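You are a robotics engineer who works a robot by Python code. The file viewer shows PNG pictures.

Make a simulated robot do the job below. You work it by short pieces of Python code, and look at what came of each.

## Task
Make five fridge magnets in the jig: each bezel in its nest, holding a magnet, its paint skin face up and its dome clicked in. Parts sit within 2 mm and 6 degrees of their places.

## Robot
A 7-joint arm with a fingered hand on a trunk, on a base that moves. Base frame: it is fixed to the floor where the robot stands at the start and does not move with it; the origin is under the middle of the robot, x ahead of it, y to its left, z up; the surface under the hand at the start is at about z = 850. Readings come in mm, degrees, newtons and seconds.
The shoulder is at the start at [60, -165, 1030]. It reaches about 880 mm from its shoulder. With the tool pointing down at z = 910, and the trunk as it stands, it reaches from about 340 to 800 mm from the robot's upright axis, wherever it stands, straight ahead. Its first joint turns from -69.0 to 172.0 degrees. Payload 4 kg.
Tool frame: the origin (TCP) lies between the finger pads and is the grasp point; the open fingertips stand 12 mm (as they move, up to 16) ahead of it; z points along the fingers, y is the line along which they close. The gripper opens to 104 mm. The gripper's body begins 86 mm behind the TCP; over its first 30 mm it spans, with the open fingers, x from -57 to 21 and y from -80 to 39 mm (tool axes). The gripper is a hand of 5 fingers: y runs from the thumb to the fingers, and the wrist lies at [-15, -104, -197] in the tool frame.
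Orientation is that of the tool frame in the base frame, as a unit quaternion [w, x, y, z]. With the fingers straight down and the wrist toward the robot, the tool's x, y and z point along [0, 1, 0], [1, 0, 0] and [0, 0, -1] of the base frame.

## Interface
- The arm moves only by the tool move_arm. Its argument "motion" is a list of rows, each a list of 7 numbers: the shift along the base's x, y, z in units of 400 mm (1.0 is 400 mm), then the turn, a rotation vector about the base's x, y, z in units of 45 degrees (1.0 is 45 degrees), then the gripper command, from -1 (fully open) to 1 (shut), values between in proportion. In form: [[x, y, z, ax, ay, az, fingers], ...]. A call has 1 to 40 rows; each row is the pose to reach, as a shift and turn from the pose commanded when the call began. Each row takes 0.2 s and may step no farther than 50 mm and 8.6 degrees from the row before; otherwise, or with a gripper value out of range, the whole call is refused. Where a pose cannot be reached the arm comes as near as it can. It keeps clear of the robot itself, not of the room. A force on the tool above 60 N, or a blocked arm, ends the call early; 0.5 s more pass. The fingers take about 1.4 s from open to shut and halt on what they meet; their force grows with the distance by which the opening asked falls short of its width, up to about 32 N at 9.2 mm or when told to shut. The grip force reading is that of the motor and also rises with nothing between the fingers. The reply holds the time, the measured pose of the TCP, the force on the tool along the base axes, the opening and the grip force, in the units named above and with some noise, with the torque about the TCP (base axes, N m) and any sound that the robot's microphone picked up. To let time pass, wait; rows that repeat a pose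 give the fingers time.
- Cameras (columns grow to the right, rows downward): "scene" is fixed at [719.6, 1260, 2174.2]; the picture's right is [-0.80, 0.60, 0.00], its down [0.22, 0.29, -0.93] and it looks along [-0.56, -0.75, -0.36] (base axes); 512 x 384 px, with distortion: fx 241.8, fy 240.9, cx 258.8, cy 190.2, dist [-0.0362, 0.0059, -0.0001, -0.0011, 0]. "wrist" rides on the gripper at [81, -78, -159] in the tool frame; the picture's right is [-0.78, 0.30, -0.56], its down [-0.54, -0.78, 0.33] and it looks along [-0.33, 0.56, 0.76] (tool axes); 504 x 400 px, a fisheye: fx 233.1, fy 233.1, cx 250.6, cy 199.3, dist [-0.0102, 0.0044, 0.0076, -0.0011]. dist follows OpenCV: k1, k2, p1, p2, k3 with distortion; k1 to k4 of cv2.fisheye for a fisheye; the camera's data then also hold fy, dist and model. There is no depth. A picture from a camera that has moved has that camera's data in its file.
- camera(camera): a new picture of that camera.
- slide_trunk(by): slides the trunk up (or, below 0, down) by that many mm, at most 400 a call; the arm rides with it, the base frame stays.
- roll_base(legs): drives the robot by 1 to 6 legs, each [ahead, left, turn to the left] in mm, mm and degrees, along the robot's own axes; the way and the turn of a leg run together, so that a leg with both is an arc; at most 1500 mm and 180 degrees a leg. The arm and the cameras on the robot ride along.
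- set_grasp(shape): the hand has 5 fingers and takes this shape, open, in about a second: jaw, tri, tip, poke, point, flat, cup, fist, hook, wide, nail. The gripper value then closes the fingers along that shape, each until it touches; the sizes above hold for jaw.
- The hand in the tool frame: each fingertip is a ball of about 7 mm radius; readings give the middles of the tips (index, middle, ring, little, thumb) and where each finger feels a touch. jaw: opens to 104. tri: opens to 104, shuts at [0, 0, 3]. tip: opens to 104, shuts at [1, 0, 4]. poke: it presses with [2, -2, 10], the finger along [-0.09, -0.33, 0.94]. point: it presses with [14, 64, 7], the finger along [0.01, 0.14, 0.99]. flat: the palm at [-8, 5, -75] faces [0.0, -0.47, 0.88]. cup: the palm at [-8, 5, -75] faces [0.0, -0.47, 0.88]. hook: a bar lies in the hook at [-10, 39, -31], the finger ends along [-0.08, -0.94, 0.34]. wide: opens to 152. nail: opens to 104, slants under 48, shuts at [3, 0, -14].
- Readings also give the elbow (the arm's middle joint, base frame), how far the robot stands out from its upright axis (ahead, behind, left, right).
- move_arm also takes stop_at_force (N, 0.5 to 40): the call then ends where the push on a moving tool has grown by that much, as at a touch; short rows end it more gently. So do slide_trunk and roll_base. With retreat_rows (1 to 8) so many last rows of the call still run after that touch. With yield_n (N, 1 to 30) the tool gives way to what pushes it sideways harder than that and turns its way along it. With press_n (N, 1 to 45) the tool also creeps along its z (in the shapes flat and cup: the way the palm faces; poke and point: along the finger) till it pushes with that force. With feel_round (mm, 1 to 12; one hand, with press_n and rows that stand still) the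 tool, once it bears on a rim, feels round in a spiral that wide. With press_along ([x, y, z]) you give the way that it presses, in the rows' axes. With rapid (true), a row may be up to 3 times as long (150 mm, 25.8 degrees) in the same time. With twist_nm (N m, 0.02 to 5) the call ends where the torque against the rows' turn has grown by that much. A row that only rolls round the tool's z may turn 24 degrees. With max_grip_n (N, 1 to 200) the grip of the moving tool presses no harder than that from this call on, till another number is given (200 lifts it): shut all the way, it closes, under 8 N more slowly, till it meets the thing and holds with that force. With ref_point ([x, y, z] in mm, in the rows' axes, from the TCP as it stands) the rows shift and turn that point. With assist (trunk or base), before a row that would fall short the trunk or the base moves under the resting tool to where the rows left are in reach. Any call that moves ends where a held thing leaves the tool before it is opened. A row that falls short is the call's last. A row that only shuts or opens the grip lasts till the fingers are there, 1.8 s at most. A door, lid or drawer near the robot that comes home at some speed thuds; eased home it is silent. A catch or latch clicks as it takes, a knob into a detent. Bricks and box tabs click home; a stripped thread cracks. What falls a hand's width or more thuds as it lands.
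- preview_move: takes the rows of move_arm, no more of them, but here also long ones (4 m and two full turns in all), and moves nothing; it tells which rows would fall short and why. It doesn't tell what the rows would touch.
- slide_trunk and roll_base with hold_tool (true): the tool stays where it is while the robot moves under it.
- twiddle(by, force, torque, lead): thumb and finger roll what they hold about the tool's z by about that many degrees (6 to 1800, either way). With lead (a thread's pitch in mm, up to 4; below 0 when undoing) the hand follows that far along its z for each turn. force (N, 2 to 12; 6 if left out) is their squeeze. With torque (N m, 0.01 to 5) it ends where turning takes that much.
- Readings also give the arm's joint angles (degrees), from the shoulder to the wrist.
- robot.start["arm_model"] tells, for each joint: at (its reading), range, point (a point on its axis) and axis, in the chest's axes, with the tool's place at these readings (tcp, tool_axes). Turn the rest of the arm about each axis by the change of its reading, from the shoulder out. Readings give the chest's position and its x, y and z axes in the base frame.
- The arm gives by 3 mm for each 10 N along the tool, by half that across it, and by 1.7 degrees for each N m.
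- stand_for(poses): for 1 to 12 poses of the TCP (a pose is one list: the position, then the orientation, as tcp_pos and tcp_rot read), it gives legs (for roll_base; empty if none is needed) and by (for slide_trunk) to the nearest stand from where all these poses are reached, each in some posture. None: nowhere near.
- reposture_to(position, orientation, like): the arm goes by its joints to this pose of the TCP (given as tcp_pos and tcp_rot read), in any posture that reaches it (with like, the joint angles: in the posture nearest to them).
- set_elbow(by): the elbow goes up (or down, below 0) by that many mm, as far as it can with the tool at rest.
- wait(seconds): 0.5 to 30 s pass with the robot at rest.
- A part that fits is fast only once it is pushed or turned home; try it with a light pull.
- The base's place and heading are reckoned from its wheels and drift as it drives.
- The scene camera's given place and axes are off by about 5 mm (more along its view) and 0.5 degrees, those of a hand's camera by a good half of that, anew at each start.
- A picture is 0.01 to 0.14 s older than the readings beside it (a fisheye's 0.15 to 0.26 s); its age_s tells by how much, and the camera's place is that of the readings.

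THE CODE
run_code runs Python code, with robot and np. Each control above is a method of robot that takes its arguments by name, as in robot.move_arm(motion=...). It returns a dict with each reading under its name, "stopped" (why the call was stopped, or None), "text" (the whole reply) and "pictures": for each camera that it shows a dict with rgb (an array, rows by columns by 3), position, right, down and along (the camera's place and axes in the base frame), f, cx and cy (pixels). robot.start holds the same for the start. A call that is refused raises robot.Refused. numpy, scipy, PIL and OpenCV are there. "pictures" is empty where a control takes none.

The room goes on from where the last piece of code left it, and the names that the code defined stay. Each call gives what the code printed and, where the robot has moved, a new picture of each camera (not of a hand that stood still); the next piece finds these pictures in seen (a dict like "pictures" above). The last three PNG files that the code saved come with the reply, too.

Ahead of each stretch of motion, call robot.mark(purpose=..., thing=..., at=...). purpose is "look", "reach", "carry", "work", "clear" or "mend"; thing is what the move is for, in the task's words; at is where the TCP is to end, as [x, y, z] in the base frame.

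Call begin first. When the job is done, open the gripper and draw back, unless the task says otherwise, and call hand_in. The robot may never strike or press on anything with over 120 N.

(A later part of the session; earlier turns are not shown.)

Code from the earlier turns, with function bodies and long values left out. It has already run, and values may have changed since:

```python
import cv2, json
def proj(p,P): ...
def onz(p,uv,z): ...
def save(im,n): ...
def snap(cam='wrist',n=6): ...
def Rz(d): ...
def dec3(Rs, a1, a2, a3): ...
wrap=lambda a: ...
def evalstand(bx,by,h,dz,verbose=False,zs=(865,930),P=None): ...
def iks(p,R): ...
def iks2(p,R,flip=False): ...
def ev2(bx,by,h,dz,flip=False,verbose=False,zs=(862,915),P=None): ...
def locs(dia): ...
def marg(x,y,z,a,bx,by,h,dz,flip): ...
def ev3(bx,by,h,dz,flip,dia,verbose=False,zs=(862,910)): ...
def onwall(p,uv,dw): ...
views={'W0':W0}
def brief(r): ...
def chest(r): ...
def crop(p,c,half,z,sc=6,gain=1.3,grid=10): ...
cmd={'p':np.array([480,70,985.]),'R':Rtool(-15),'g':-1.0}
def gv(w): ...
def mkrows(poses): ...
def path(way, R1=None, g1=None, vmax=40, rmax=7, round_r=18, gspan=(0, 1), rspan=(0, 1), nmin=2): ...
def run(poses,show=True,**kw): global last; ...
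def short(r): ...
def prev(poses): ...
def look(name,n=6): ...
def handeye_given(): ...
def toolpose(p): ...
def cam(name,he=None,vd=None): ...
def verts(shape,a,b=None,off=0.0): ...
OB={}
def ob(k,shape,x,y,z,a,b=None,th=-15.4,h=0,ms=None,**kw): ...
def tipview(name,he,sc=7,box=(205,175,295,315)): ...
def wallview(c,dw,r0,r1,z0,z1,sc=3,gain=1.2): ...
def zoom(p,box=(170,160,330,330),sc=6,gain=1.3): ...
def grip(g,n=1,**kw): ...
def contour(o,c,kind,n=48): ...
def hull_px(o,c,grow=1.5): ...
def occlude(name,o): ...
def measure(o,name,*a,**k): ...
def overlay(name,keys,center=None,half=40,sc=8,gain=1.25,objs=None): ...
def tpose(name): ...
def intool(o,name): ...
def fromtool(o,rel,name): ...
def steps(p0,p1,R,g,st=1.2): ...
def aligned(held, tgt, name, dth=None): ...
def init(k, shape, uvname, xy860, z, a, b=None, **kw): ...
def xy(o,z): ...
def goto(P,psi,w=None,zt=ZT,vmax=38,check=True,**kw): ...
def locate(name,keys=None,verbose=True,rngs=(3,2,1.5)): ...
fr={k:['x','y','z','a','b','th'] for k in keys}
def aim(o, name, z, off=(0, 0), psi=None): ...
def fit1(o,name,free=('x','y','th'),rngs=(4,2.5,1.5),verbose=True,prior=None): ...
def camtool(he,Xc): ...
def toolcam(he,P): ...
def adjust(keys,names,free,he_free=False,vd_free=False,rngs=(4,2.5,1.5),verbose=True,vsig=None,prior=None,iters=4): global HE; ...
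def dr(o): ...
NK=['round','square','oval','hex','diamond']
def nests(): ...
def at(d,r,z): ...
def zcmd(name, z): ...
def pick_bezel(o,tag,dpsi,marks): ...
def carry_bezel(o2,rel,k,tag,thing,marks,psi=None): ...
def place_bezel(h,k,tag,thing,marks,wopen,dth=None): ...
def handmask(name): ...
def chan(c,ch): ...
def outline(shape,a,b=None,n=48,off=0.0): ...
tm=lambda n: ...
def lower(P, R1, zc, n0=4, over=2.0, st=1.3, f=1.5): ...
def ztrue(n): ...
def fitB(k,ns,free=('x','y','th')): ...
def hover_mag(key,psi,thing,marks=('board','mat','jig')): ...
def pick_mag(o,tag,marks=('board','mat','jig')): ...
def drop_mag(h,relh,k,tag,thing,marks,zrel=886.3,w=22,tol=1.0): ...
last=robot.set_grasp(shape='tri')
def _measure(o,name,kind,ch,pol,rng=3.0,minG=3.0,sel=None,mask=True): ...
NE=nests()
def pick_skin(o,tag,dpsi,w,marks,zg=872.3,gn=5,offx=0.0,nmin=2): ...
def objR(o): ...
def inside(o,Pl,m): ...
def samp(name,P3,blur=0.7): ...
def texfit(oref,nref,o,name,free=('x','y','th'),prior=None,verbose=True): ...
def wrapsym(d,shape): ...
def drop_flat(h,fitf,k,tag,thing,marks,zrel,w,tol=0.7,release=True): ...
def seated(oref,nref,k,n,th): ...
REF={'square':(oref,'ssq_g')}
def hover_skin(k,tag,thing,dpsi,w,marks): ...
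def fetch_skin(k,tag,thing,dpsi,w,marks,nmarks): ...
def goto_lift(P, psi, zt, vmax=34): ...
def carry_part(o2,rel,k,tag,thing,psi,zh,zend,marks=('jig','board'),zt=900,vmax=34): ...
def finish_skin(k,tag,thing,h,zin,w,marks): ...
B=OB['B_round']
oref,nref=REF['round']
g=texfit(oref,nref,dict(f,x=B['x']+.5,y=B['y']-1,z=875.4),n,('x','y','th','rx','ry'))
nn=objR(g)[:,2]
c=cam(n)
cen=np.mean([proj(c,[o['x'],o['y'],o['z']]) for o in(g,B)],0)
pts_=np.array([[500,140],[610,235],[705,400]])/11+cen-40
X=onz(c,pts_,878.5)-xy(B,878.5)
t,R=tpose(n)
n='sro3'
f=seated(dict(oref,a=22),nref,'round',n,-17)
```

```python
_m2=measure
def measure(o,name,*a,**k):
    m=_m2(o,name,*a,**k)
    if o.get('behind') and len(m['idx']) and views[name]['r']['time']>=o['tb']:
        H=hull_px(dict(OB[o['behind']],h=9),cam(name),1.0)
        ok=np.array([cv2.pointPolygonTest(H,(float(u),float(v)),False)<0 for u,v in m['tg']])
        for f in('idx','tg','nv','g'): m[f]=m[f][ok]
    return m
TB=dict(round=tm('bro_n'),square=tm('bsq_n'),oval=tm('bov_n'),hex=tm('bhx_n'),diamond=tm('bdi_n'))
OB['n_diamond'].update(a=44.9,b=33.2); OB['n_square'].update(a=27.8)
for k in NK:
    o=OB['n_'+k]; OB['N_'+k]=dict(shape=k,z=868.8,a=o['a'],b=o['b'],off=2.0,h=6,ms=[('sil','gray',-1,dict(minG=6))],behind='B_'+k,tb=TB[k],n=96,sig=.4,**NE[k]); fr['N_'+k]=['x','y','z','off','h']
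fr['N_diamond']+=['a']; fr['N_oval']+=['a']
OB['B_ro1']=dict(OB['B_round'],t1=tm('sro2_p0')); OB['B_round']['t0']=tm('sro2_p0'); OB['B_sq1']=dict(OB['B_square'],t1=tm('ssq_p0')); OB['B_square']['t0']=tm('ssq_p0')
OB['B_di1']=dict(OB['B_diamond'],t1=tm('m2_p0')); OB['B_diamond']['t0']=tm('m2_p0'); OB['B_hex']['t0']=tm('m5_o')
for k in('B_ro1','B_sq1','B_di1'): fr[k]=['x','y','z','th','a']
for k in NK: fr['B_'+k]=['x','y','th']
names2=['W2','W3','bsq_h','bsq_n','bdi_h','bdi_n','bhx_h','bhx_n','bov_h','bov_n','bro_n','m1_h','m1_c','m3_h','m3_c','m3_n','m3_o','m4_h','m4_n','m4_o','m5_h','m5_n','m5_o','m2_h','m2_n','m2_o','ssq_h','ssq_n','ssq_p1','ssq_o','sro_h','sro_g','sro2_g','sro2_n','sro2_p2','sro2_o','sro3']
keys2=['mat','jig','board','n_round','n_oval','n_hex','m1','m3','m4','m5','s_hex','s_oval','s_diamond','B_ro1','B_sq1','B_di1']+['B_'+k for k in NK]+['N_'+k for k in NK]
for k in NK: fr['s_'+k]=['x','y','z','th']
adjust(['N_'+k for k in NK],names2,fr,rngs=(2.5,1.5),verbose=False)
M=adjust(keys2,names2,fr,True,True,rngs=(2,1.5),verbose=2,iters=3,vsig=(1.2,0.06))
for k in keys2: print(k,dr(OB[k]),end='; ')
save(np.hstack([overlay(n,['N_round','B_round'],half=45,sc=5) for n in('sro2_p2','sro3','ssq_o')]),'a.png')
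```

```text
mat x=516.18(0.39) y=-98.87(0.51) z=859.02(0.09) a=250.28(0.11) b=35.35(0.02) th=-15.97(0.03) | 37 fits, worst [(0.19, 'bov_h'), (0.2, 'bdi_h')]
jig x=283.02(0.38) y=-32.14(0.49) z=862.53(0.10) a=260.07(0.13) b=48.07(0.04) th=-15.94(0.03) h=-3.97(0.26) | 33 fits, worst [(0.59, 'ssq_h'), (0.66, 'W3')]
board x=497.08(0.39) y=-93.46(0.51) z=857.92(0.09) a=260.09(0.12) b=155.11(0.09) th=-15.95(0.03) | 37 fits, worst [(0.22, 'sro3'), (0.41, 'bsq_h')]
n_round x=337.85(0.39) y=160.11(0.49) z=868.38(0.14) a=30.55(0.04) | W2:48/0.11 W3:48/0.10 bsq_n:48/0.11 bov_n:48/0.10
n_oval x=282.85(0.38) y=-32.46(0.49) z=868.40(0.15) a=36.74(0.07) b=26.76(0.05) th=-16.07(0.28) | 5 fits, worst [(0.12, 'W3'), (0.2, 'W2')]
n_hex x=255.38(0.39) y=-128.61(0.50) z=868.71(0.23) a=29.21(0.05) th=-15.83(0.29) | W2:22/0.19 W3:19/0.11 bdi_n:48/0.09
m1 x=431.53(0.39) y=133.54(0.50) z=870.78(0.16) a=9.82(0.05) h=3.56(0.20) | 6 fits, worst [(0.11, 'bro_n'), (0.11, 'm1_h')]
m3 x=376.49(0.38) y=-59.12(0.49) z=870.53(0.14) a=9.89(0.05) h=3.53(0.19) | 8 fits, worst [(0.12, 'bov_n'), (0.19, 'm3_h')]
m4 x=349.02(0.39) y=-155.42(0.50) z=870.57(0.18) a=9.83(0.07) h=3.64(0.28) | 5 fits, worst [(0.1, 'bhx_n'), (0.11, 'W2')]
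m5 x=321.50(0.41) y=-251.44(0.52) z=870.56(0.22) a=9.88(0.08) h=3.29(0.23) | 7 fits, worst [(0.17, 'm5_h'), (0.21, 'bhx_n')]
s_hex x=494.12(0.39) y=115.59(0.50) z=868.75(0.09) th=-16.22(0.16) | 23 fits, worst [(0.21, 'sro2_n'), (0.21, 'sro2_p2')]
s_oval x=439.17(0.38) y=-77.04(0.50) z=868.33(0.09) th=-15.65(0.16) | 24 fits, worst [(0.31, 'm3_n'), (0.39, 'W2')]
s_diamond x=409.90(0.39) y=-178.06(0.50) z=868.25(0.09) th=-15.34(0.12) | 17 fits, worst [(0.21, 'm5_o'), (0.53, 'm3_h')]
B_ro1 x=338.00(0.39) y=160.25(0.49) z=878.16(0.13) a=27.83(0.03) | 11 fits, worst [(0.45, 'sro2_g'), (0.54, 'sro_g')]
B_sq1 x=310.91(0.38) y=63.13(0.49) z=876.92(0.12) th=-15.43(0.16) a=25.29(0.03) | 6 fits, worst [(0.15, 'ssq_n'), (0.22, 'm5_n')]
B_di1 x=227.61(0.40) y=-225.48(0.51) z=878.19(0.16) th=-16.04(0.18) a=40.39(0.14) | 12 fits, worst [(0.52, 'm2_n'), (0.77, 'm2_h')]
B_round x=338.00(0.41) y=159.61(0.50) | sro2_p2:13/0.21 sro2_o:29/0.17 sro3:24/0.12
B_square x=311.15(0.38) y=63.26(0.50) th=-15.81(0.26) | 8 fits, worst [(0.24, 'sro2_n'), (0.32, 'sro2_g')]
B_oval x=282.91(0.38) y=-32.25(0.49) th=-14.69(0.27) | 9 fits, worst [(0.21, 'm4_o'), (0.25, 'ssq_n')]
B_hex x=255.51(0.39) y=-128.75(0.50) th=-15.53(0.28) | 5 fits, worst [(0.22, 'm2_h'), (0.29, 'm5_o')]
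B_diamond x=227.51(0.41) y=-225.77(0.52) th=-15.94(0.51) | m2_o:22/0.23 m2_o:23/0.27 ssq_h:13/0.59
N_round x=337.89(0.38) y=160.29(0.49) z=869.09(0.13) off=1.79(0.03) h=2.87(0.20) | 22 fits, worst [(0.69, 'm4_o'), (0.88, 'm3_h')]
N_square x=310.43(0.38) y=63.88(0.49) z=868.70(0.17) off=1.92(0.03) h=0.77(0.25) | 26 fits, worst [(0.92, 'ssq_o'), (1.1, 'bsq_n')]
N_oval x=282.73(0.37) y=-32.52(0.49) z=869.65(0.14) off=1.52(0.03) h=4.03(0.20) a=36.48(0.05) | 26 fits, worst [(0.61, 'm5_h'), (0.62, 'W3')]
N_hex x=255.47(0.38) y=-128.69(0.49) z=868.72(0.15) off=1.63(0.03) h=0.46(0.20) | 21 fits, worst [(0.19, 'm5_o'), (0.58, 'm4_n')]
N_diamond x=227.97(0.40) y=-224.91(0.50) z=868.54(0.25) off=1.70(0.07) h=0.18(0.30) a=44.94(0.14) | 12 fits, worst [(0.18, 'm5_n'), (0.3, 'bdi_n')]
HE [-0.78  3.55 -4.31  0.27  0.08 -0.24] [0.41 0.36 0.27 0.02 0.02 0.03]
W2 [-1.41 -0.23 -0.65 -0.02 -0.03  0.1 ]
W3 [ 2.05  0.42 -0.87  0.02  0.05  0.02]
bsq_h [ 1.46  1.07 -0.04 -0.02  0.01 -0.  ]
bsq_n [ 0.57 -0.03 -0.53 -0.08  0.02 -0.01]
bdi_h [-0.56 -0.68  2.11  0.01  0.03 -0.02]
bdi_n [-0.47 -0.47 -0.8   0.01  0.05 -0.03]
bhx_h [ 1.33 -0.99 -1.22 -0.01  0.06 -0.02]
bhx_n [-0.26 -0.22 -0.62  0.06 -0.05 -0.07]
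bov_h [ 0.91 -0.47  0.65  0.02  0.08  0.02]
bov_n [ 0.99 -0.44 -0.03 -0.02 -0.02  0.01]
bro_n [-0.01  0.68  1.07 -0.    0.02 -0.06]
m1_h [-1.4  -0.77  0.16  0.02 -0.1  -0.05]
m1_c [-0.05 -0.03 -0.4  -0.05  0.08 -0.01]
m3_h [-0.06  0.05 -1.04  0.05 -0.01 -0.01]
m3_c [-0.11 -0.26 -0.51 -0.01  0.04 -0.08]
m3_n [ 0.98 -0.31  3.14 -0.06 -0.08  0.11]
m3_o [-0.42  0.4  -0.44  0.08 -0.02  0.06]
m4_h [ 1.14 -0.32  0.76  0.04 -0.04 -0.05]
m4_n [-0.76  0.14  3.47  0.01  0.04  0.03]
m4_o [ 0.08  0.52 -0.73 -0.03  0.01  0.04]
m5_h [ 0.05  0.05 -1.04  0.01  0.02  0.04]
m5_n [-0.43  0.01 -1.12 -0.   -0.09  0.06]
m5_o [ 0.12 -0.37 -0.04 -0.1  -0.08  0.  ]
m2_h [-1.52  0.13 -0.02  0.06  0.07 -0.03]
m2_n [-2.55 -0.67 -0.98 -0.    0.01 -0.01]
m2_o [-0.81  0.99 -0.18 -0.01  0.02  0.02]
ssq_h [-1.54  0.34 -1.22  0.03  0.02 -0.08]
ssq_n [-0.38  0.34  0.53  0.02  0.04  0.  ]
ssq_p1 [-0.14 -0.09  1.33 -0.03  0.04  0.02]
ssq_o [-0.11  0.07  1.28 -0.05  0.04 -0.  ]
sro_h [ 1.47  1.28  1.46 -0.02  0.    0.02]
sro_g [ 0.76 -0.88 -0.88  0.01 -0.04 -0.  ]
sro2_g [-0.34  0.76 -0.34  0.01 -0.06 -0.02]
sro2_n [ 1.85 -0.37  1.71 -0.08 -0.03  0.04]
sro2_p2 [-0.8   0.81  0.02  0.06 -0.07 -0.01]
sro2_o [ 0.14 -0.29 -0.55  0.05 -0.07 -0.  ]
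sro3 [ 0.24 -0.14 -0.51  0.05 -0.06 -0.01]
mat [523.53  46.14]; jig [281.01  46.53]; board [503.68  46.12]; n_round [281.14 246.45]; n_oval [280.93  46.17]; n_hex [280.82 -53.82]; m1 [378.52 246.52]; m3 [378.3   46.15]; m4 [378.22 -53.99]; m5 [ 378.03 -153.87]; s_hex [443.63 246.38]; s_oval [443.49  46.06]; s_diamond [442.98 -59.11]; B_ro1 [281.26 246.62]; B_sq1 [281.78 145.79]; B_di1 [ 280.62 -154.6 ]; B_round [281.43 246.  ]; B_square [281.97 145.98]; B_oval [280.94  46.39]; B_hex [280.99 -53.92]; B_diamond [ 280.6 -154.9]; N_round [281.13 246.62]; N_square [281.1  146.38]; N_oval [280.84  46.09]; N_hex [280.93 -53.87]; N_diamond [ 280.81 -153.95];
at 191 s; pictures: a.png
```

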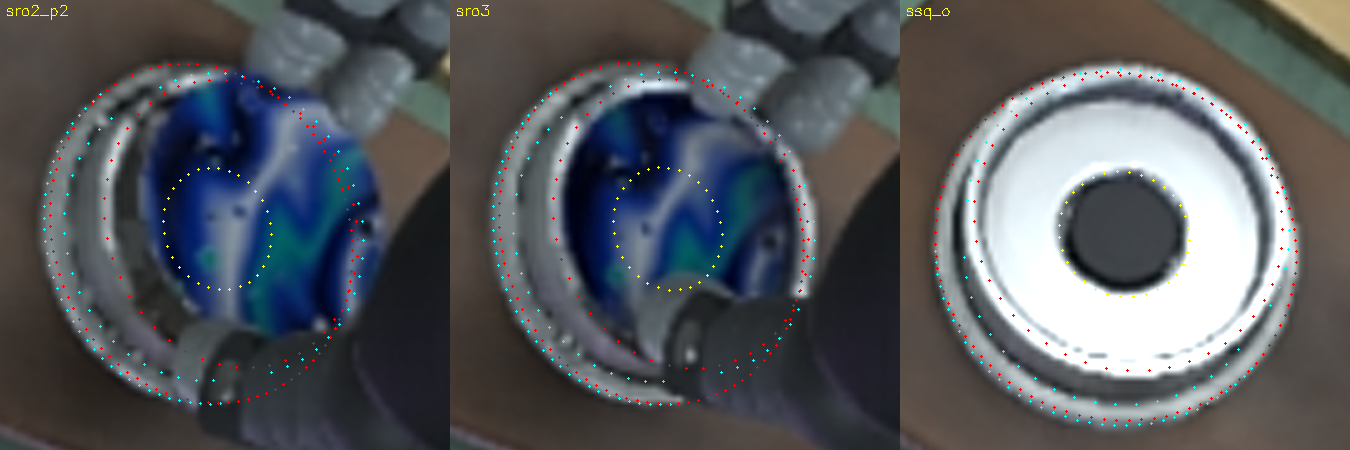

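```python
import inspect
TH=-15.95; ed=Rz(TH)[:,0]; er=Rz(TH)[:,1]
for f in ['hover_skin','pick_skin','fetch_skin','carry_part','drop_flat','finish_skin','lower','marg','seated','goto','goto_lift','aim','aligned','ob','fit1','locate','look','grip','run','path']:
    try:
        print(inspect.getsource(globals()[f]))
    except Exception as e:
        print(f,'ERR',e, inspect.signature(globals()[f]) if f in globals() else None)
print(cmd, list(OB.keys()))
```

```text
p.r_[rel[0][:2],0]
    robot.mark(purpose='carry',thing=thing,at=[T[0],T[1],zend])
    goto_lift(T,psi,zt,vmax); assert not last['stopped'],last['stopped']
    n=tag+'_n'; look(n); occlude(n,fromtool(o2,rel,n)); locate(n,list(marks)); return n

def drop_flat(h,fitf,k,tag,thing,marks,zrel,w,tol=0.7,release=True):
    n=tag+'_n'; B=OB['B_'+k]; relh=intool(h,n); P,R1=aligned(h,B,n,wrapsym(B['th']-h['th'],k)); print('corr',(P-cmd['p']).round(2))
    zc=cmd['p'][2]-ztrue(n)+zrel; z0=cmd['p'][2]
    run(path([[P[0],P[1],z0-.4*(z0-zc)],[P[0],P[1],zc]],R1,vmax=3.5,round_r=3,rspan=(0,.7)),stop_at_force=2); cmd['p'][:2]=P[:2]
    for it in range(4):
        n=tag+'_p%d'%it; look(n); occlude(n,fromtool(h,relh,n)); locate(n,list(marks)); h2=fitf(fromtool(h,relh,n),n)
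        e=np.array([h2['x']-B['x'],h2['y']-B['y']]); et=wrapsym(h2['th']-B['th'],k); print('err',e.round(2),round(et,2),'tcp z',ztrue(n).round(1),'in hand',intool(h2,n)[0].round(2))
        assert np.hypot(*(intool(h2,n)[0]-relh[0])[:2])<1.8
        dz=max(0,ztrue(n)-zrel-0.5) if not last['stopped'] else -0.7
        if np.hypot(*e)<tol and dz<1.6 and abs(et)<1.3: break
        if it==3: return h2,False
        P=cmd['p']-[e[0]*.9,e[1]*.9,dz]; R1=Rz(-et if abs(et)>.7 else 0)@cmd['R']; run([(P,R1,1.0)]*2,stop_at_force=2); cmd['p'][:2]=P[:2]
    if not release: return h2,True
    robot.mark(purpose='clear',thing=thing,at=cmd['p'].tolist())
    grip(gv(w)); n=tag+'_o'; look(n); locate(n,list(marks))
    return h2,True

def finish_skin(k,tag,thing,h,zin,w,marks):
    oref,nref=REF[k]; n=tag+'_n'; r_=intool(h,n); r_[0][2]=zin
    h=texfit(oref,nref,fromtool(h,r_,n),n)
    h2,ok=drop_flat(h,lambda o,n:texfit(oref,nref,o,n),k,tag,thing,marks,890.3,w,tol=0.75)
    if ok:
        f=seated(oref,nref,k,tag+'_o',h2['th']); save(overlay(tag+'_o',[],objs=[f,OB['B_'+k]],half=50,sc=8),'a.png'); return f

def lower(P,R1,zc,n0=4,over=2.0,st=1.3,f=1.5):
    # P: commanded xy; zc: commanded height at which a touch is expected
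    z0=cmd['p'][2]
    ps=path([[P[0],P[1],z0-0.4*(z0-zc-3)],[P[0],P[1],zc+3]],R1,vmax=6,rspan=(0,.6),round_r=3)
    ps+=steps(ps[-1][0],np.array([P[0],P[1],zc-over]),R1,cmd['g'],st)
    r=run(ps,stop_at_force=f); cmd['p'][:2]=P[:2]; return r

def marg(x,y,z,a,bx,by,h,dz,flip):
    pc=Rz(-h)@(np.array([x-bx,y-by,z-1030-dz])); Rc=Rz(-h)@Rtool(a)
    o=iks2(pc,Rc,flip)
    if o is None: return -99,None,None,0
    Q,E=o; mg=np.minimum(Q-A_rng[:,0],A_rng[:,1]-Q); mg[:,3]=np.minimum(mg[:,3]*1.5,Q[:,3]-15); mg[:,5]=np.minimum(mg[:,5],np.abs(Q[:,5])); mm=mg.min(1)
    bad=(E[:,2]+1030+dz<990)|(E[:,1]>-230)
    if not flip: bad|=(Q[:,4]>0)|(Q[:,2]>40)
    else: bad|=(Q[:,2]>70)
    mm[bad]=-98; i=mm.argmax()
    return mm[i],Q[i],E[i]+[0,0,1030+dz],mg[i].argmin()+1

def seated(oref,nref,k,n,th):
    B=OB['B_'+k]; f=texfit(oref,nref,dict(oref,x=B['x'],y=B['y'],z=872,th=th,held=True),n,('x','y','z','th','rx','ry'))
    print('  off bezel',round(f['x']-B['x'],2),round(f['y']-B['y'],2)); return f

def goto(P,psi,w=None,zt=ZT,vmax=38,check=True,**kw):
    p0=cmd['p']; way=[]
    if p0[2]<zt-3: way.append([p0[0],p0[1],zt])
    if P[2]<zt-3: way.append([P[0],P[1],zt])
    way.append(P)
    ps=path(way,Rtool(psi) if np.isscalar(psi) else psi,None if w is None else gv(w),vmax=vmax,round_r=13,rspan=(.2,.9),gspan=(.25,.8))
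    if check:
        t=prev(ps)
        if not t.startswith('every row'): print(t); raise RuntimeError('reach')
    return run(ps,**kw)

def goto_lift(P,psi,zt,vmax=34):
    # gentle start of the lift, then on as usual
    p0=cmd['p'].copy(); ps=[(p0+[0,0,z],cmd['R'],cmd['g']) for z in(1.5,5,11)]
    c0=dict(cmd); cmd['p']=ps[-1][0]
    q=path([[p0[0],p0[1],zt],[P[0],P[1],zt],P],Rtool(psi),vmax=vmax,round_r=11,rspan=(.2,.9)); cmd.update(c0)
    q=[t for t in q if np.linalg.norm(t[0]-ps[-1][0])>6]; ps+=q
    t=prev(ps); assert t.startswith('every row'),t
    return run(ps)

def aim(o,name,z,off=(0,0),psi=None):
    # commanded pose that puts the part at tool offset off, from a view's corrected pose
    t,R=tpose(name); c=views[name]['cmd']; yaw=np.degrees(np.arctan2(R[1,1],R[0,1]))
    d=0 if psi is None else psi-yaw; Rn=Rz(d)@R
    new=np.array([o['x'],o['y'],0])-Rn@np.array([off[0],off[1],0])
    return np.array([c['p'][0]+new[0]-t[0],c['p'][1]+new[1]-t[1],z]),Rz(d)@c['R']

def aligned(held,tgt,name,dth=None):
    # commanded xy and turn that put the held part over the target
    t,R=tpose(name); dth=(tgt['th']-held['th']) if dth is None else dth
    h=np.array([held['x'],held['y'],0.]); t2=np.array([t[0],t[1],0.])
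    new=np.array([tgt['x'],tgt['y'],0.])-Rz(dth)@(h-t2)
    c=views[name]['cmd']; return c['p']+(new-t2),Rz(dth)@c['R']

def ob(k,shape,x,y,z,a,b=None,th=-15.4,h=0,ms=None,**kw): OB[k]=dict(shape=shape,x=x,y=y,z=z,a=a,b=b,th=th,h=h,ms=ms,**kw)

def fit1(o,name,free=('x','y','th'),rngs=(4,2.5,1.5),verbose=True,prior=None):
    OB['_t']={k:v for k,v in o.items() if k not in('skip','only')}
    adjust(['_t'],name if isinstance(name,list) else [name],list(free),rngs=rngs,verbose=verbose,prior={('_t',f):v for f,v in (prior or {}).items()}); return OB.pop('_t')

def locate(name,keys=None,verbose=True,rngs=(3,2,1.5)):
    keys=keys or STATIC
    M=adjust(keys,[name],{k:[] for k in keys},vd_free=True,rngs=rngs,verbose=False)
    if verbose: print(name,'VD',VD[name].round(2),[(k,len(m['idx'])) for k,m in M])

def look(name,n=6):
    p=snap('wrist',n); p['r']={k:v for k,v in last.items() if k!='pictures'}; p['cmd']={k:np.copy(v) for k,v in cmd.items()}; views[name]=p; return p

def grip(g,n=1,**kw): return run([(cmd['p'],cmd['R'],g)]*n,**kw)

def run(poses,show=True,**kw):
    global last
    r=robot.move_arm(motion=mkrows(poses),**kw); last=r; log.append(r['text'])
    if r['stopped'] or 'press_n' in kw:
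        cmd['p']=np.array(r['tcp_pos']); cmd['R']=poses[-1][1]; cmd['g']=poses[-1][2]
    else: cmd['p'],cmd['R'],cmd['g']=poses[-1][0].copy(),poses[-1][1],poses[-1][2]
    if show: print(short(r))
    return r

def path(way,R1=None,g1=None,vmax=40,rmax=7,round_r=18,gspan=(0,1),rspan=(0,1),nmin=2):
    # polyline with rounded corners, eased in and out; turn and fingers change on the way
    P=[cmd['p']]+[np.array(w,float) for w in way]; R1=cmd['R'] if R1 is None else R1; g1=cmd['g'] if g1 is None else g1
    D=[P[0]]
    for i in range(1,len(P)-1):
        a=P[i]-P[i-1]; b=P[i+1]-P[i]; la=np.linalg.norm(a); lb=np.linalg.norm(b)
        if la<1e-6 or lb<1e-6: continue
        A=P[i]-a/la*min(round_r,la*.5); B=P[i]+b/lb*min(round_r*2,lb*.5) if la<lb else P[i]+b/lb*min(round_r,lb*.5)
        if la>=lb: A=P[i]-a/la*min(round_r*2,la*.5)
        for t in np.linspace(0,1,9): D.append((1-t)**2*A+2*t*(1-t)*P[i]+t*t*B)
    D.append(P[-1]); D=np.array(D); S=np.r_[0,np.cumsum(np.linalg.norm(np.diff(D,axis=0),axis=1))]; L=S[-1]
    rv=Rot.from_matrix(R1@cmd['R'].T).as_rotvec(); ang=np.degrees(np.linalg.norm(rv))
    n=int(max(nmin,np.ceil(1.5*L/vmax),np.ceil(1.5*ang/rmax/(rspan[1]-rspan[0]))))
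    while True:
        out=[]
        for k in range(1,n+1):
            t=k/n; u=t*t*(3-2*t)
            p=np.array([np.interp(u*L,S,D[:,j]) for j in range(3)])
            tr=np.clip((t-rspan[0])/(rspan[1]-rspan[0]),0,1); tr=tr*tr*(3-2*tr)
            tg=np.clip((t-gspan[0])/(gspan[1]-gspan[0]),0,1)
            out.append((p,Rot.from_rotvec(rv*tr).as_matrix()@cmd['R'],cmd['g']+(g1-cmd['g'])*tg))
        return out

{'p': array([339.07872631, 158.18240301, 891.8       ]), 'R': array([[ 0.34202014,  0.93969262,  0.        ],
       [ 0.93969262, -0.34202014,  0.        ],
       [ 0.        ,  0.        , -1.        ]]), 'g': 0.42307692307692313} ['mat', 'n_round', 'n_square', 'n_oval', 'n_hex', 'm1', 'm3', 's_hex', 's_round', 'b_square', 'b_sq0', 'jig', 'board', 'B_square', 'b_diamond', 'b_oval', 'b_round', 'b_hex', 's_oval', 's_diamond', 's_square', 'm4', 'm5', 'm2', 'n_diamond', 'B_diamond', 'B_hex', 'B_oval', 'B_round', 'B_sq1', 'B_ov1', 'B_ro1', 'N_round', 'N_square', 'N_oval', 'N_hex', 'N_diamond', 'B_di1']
at 191 s; pictures: none, as the robot has not moved
```

```python
from PIL import Image
p=snap('wrist',4); s=snap('scene')
im=np.clip(np.asarray(p['rgb'],float),0,255).astype(np.uint8)
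Image.fromarray(im).resize((1008,800),Image.LANCZOS).save('w.png')
im=np.clip(np.asarray(s['rgb'],float),0,255).astype(np.uint8)
Image.fromarray(im).resize((1024,768),Image.LANCZOS).save('s.png')
print(last['text'])
```

```text
time: 190.5
tcp_pos: [340.0, 157.9, 891.2]
tcp_rot: [-0.002, 0.817, 0.577, 0.0]
wrist_force: [0.4, -0.2, 0.2]
mean force: [0.14, 0.03, 0.14]
moment: [0.01, 0.01, 0.04]
width: 29.8
gripper_force: 0.0
shape: tri
fingertips: [[9.0, 22.4, 3.8], [-9.2, 21.9, 4.5], [-25.1, -6.8, -54.7], [-35.8, -7.8, -61.6], [0.3, -23.1, 3.1]]
joint angles: [17.5, 30.3, -68.5, 114.4, -9.7, -91.3, 88.6]
elbow: [114.4, -117.4, 1097.7]
joints allow a turn about the tool's z of: [70.0, -100.0]
trunk travel left (down, up): [-878.0, 32.0]
robot x, y, heading: [-37.5, 205.0, 0.2]
stands out: [436.0, 240.0, 240.0, 394.0]
chest position: [-39.1, 200.1, 1383.2]
chest axes: [[1.0, 0.0004, -0.0014], [-0.0004, 1.0, 0.0019], [0.0014, -0.0019, 1.0]]
at 191 s; pictures: w.png, s.png
```

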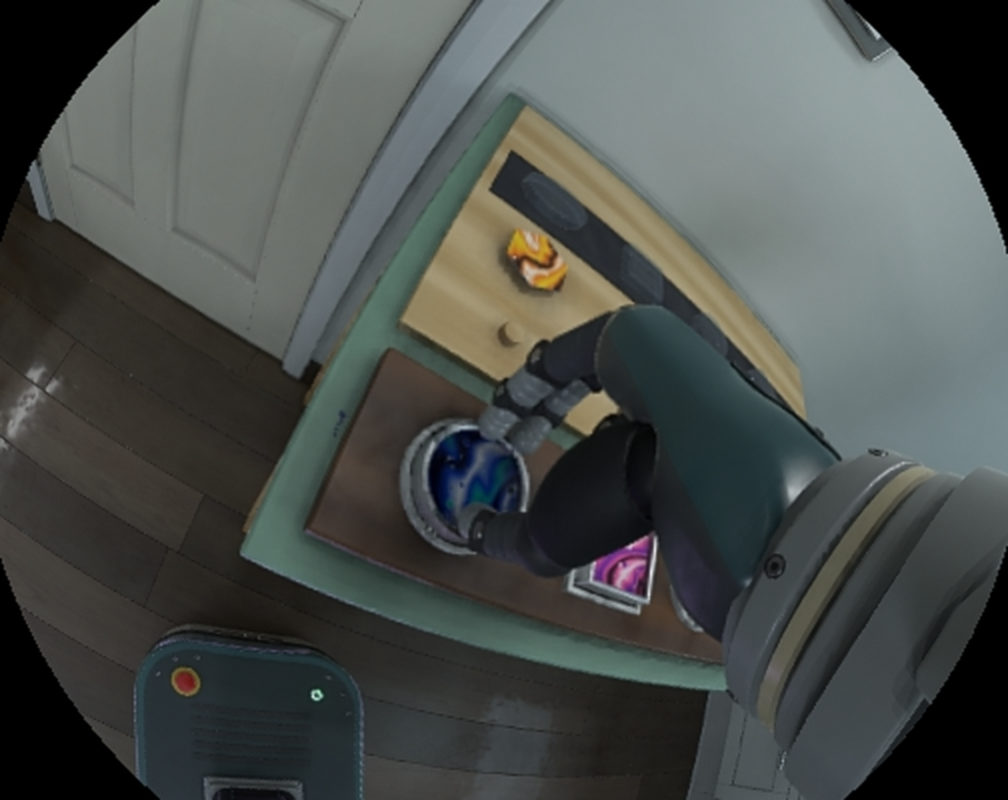

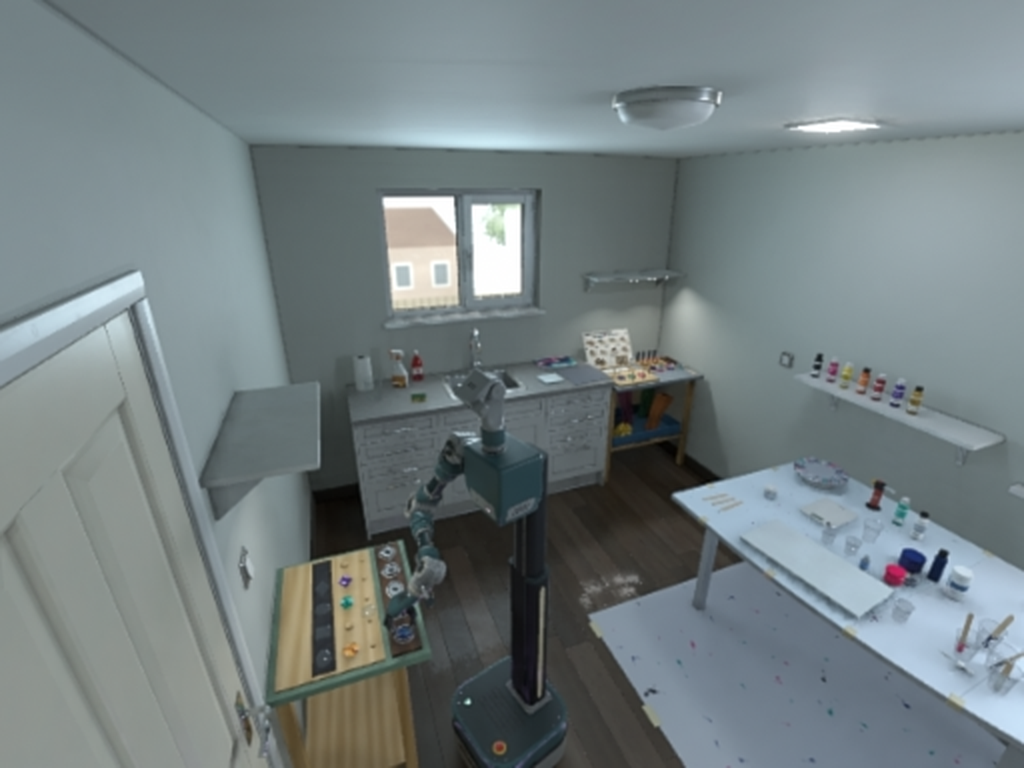

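```python
def fetch_skin(k,tag,thing,dpsi,w,marks,nmarks,o=None):
    if o is None: o=hover_skin(k,tag,thing,dpsi,w,marks)
    o1,o2,rel=pick_skin(o,tag,None if k=='round' else dpsi,w,marks,zg=871.3,gn=6.5); OB['s_'+k]['t1']=tm(tag+'_c')
    oref=fit1(dict(o,t1=1e9),[tag+'_h',tag+'_g'],rngs=(2,1.5)); REF[k]=(oref,tag+'_g')
    o2=texfit(oref,tag+'_g',oref,tag+'_c'); rel=intool(o2,tag+'_c'); print(rel)
    print(intool(texfit(oref,tag+'_g',o2,tag+'_c',('x','y','z','th','rx','ry')),tag+'_c'))
    print(last['text'])
    save(np.hstack([overlay(tag+'_g',[],objs=[oref],half=45,sc=6),overlay(tag+'_c',[],objs=[o2],half=45,sc=6)]),'c.png')
    return oref,o2,rel
def bring_skin(k,tag,thing,dpsi,oref,o2,rel,nmarks):
    B=OB['B_'+k]; psi=TH+dpsi if k=='round' else TH+dpsi+wrapsym(B['th']-rel[1]-TH-dpsi,k)
    n=carry_part(o2,rel,k,tag,thing,psi,899,890,nmarks,zt=903,vmax=34)
    h=texfit(oref,tag+'_g',fromtool(o2,rel,n),n); print(intool(h,n),h['x']-B['x'],h['y']-B['y'],h['th']-B['th'])
    print(intool(texfit(oref,tag+'_g',h,n,('x','y','z','th','rx','ry')),n))
    save(overlay(n,[],objs=[h,B],half=50,sc=7),'a.png')
    return h
mk=('board','mat','jig')
oref,o2,rel=fetch_skin('hex','shx','hex paint skin',-30,57,mk,None)
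```

```text
time: 193.0 | tcp_pos: [494.5, 115.4, 895.5] | tcp_rot: [-0.001, 0.927, 0.376, 0.0] | wrist_force: [-0.6, -0.5, 0.5] | moment: [-0.03, -0.01, -0.01] | width: 55.2 | gripper_force: 0.1 | fingertips: [[8.9, 35.2, 3.6], [-9.4, 35.2, 4.1], [-25.1, -6.8, -54.7], [-35.8, -7.8, -61.6], [0.6, -35.6, 3.9]] | joint angles: [29.3, 18.2, -54.1, 87.2, -3.3, -94.0, 92.9] | joints allow a turn about the tool's z of: [120.0, -240.0]
shx_h VD [ 0.52  0.87 -0.84  0.04 -0.04 -0.01] [('board', 118), ('mat', 58), ('jig', 38)]
_t x=494.22(0.10) y=115.56(0.10) th=-16.88(0.65) | shx_h:71/0.19
(array([-0.32755395, -0.09689655, 26.05163674]), np.float64(28.875116541476697))
corr [  0.07  -0.54 -24.27]
time: 194.6 | tcp_pos: [493.7, 115.2, 871.3] | tcp_rot: [-0.002, 0.93, 0.368, -0.001] | wrist_force: [-0.6, 0.1, 0.5] | moment: [-0.03, -0.02, 0.01] | width: 55.2 | gripper_force: 0.1 | fingertips: [[8.9, 35.2, 3.6], [-9.4, 35.2, 4.1], [-25.1, -6.8, -54.7], [-35.8, -7.8, -61.6], [0.6, -35.6, 3.9]] | joint angles: [29.0, 17.2, -55.3, 82.9, -3.7, -91.0, 95.3] | joints allow a turn about the tool's z of: [110.0, -100.0]
shx_g VD [ 0.01  1.02 -0.6   0.03  0.03 -0.02] [('board', 116), ('mat', 87), ('jig', 25)]
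_t x=494.03(0.09) y=115.66(0.09) th=-17.18(0.65) | shx_g:67/0.10
(array([-0.7358428 ,  0.20797156,  1.56159718]), np.float64(29.584871873767707)) 870.8044230953226
time: 195.7 | tcp_pos: [494.0, 115.3, 871.5] | tcp_rot: [-0.002, 0.93, 0.368, -0.001] | wrist_force: [0.6, -0.4, -0.5] | mean force: [-0.1, 0.27, 0.1] | moment: [0.01, -0.04, 0.03] | width: 41.2 | gripper_force: 6.7 | fingertips: [[9.9, 28.0, 3.3], [-8.3, 27.7, 3.4], [-25.2, -7.0, -58.0], [-35.9, -8.1, -63.4], [0.2, -28.1, 2.9]] | touch: [[8.8, 23.5, 3.7], [-8.8, 23.2, 4.3], -, -, [0.2, -22.1, 3.9]] | joint angles: [29.0, 17.2, -55.3, 82.9, -3.7, -91.0, 95.3] | joints allow a turn about the tool's z of: [110.0, -100.0]
shx_c VD [ 0.49  0.58 -0.55  0.03  0.02 -0.03] [('board', 116), ('mat', 85), ('jig', 25)]
_t x=494.68(0.13) y=115.04(0.12) th=-18.27(0.80) | shx_c:44/0.18
(array([-1.04790822,  0.3084517 ,  1.79936282]), np.float64(28.500177318329403)) 871.0235574884482
_t x=494.12(0.07) y=115.61(0.07) th=-16.93(0.46) | shx_h:71/0.20 shx_g:70/0.10
tex shx_c x=494.65(0.10) y=115.04(0.12) th=-17.77(0.48) n 1581 rms 0.043
(array([-1.06504099,  0.28281008,  1.79949499]), np.float64(28.997023525452686))
tex shx_c x=494.65(0.13) y=114.78(1.49) z=868.39(2.04) th=-17.98(0.68) rx=-0.22(0.95) ry=0.48(1.16) n 1592 rms 0.041
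(array([-1.24568441,  0.47655498,  2.15796775]), np.float64(28.782790242726836))
time: 195.7
tcp_pos: [494.0, 115.3, 871.5]
tcp_rot: [-0.002, 0.93, 0.368, -0.001]
wrist_force: [0.6, -0.4, -0.5]
mean force: [-0.1, 0.27, 0.1]
moment: [0.01, -0.04, 0.03]
width: 41.2
gripper_force: 6.7
shape: tri
fingertips: [[9.9, 28.0, 3.3], [-8.3, 27.7, 3.4], [-25.2, -7.0, -58.0], [-35.9, -8.1, -63.4], [0.2, -28.1, 2.9]]
touch: [[8.8, 23.5, 3.7], [-8.8, 23.2, 4.3], -, -, [0.2, -22.1, 3.9]]
joint angles: [29.0, 17.2, -55.3, 82.9, -3.7, -91.0, 95.3]
elbow: [190.6, -47.7, 1100.9]
joints allow a turn about the tool's z of: [110.0, -100.0]
trunk travel left (down, up): [-878.0, 32.0]
robot x, y, heading: [-37.5, 205.0, 0.2]
stands out: [586.0, 240.0, 240.0, 331.0]
chest position: [-38.2, 200.4, 1382.9]
chest axes: [[1.0, 0.0004, -0.0022], [-0.0004, 1.0, 0.0016], [0.0022, -0.0016, 1.0]]
at 196 s; pictures: scene, wrist, h.png, c.png
```

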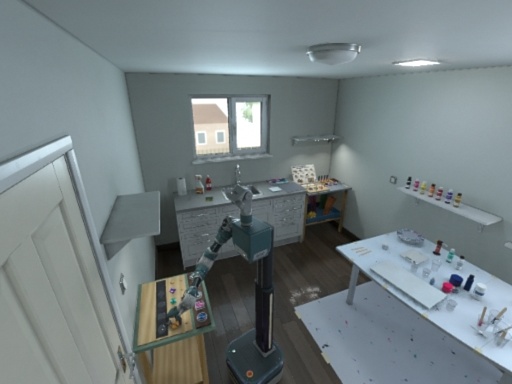

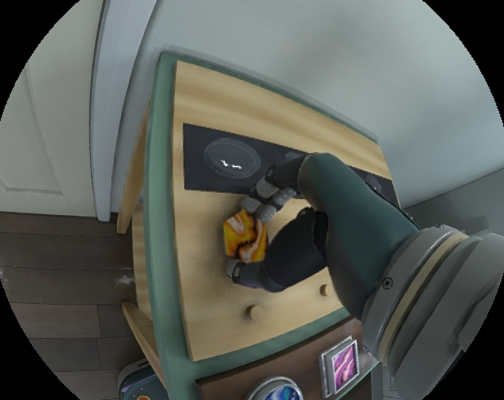

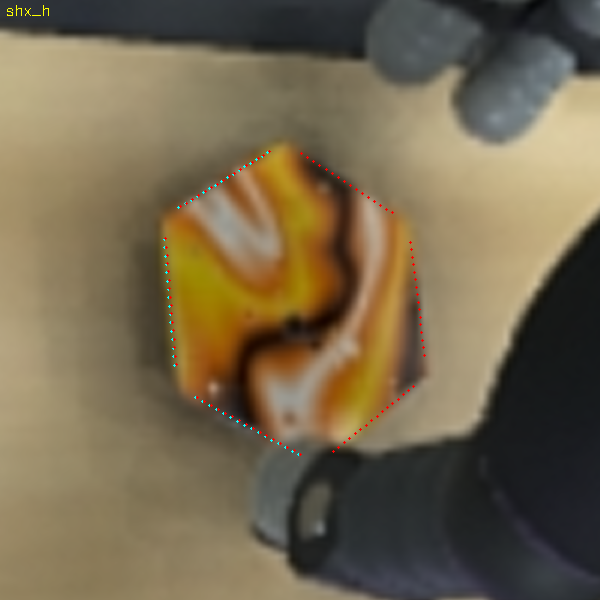

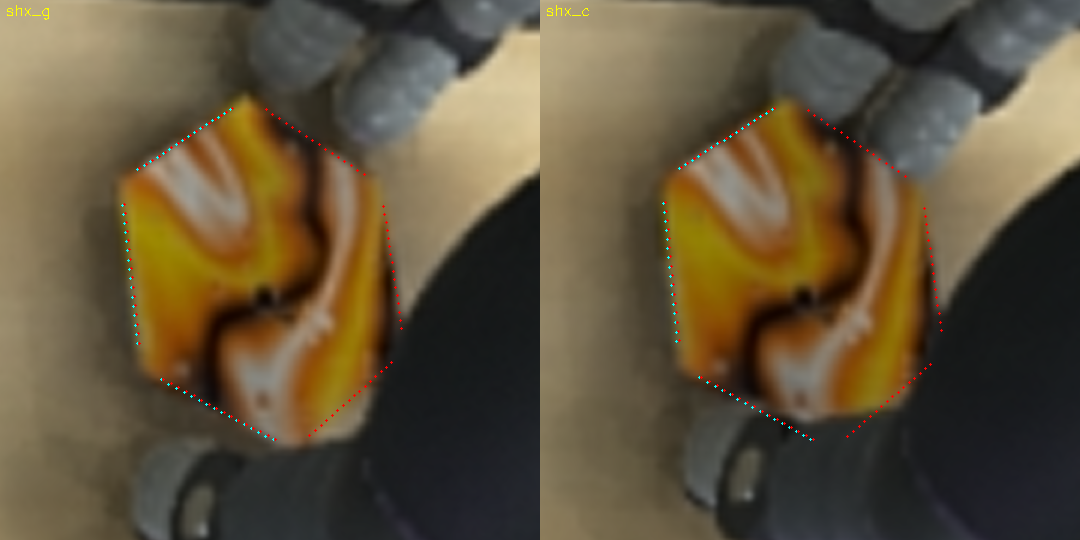

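```python
nm=('jig','board','B_oval','B_diamond','N_oval','N_diamond','N_hex','B_hex')
h=bring_skin('hex','shx','hex paint skin',-30,oref,o2,rel,nm)
```

```text
time: 200.3 | tcp_pos: [257.0, -127.6, 899.0] | tcp_rot: [-0.001, 0.921, 0.39, -0.002] | wrist_force: [0.6, -0.4, 0.1] | moment: [0.0, 0.0, 0.02] | width: 40.9 | gripper_force: 6.4 | fingertips: [[8.2, 27.4, 4.3], [-8.2, 26.9, 3.3], [-24.5, -4.6, -65.5], [-37.3, -6.3, -70.7], [-0.2, -29.0, 3.2]] | touch: [[8.3, 21.7, 3.9], [-8.6, 22.5, 4.0], -, -, [0.3, -22.3, 3.1]] | joint angles: [-11.3, 72.3, -45.5, 125.3, -2.0, -73.2, 115.5] | joints allow a turn about the tool's z of: [90.0, -330.0]
shx_n VD [-1.33  0.16 -0.    0.05 -0.02  0.1 ] [('jig', 61), ('board', 93), ('B_oval', 48), ('N_oval', 83), ('N_hex', 41), ('B_hex', 14)]
tex shx_n x=255.23(0.08) y=-128.99(0.08) th=-14.86(0.34) n 1587 rms 0.102
(array([-1.40974335,  1.11813216,  1.79803703]), np.float64(29.138746747042525)) -0.2802256418015361 -0.24704895239284497 0.6713167152537771
tex shx_n x=255.20(0.08) y=-129.29(1.16) z=895.98(1.58) th=-15.40(0.52) rx=0.28(0.75) ry=1.03(0.92) n 1581 rms 0.098
(array([-1.64592144,  1.30283068,  2.22824517]), np.float64(28.597812436833642))
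at 200 s; pictures: scene, wrist, a.png
```

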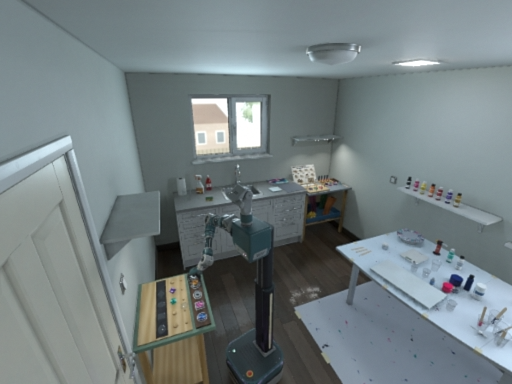

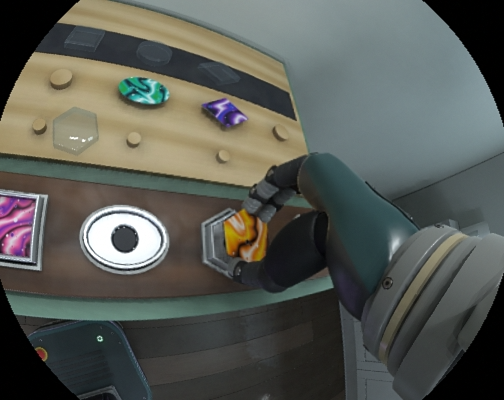

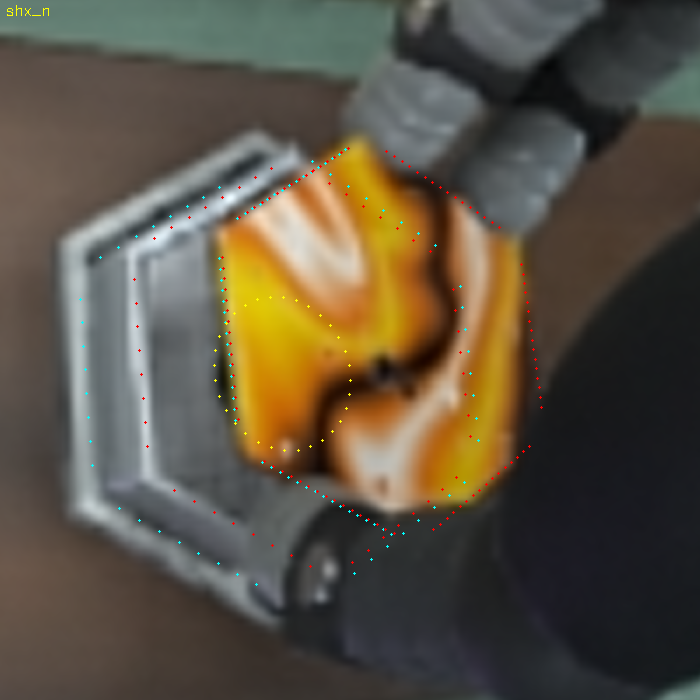

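```python
f=finish_skin('hex','shx','hex paint skin',h,2.6,52,nm)
```

```text
tex shx_n x=255.21(0.08) y=-129.58(0.08) th=-14.91(0.32) n 1601 rms 0.101
corr [0.33 0.83 0.  ]
time: 201.5 | tcp_pos: [256.1, -127.5, 889.6] | tcp_rot: [-0.003, 0.923, 0.384, 0.0] | wrist_force: [0.6, -0.3, 0.4] | moment: [0.01, 0.03, 0.01] | width: 40.9 | gripper_force: 6.6 | fingertips: [[8.2, 27.4, 4.3], [-9.1, 27.4, 4.9], [-24.5, -4.6, -65.5], [-37.3, -6.3, -70.7], [-0.2, -29.0, 3.2]] | touch: [[8.6, 22.0, 3.9], [-8.5, 23.7, 4.1], -, -, [-0.4, -22.9, 2.7]] | joint angles: [-11.3, 70.9, -45.6, 123.9, -2.6, -73.0, 115.7] | joints allow a turn about the tool's z of: [90.0, -330.0]
shx_p0 VD [ 0.17  0.5   0.11 -0.02 -0.08 -0.06] [('jig', 59), ('board', 88), ('B_oval', 48), ('N_oval', 81), ('N_hex', 37), ('B_hex', 9)]
tex shx_p0 x=256.94(0.08) y=-128.56(0.08) th=-15.58(0.33) n 1592 rms 0.1
err [1.43 0.19] -0.05 tcp z 889.7 in hand [-1.86  1.54  2.6 ]
time: 202.1 | tcp_pos: [256.0, -126.3, 890.7] | tcp_rot: [-0.003, 0.923, 0.385, 0.0] | wrist_force: [0.4, -0.3, -0.1] | moment: [0.02, 0.0, 0.0] | width: 40.9 | gripper_force: 6.7 | fingertips: [[8.2, 27.4, 4.3], [-9.1, 27.4, 4.9], [-24.5, -4.6, -65.5], [-37.3, -6.3, -70.7], [-0.6, -28.3, 3.1]] | touch: [[7.3, 21.8, 4.1], [-9.2, 22.8, 5.4], -, -, [-0.2, -23.4, 3.1]] | joint angles: [-11.5, 70.9, -45.6, 123.9, -2.8, -73.0, 115.9] | joints allow a turn about the tool's z of: [90.0, -330.0]
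shx_p1 VD [-0.35 -0.39  0.11  0.01  0.02 -0.  ] [('jig', 56), ('board', 89), ('B_oval', 48), ('N_oval', 86), ('N_hex', 38), ('B_hex', 9)]
tex shx_p1 x=256.24(0.08) y=-129.28(0.09) th=-15.57(0.35) n 1571 rms 0.102
err [ 0.74 -0.53] -0.04 tcp z 889.8 in hand [-1.85  1.55  2.6 ]
time: 202.8 | tcp_pos: [255.5, -126.5, 890.8] | tcp_rot: [-0.003, 0.923, 0.385, 0.0] | wrist_force: [0.2, -0.2, 0.4] | moment: [0.01, -0.03, -0.02] | width: 40.6 | gripper_force: 6.2 | fingertips: [[8.8, 27.3, 4.6], [-9.8, 26.5, 3.3], [-25.2, -3.6, -65.1], [-37.3, -6.3, -70.7], [0.1, -29.5, 3.3]] | touch: [[8.8, 22.2, 3.4], [-10.0, 22.0, 4.1], -, -, [-1.0, -23.0, 2.7]] | joint angles: [-11.6, 71.0, -45.7, 124.1, -2.9, -73.0, 116.1] | joints allow a turn about the tool's z of: [90.0, -330.0]
shx_p2 VD [ 0.11 -1.52 -1.84 -0.04 -0.11 -0.04] [('jig', 58), ('board', 89), ('B_oval', 48), ('N_oval', 80), ('N_hex', 36), ('B_hex', 9)]
tex shx_p2 x=255.42(0.08) y=-128.88(0.08) th=-15.28(0.33) n 1601 rms 0.106
err [-0.09 -0.13] 0.25 tcp z 890.0 in hand [-1.87  1.6   2.6 ]
time: 204.3 | tcp_pos: [255.6, -126.6, 890.9] | tcp_rot: [-0.003, 0.923, 0.384, 0.0] | wrist_force: [-0.5, -0.6, -0.3] | mean force: [0.07, 0.16, 0.09] | moment: [-0.03, 0.03, 0.0] | width: 52.0 | gripper_force: 0.0 | fingertips: [[8.2, 33.0, 3.9], [-9.0, 34.0, 4.3], [-25.4, -5.6, -58.4], [-36.3, -8.2, -64.5], [0.4, -33.6, 3.3]] | joint angles: [-11.6, 71.1, -45.6, 124.1, -2.9, -73.0, 116.1] | joints allow a turn about the tool's z of: [90.0, -330.0]
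shx_o VD [-0.71 -1.48 -1.35 -0.03 -0.06 -0.01] [('jig', 54), ('board', 89), ('B_oval', 48), ('N_oval', 84), ('N_hex', 37), ('B_hex', 36)]
tex shx_o x=255.05(0.08) y=-132.77(1.06) z=867.49(1.60) th=-16.93(0.61) rx=-1.03(0.86) ry=-0.16(1.08) n 1726 rms 0.139
  off bezel -0.46 -4.02
at 204 s; pictures: scene, wrist, a.png
```

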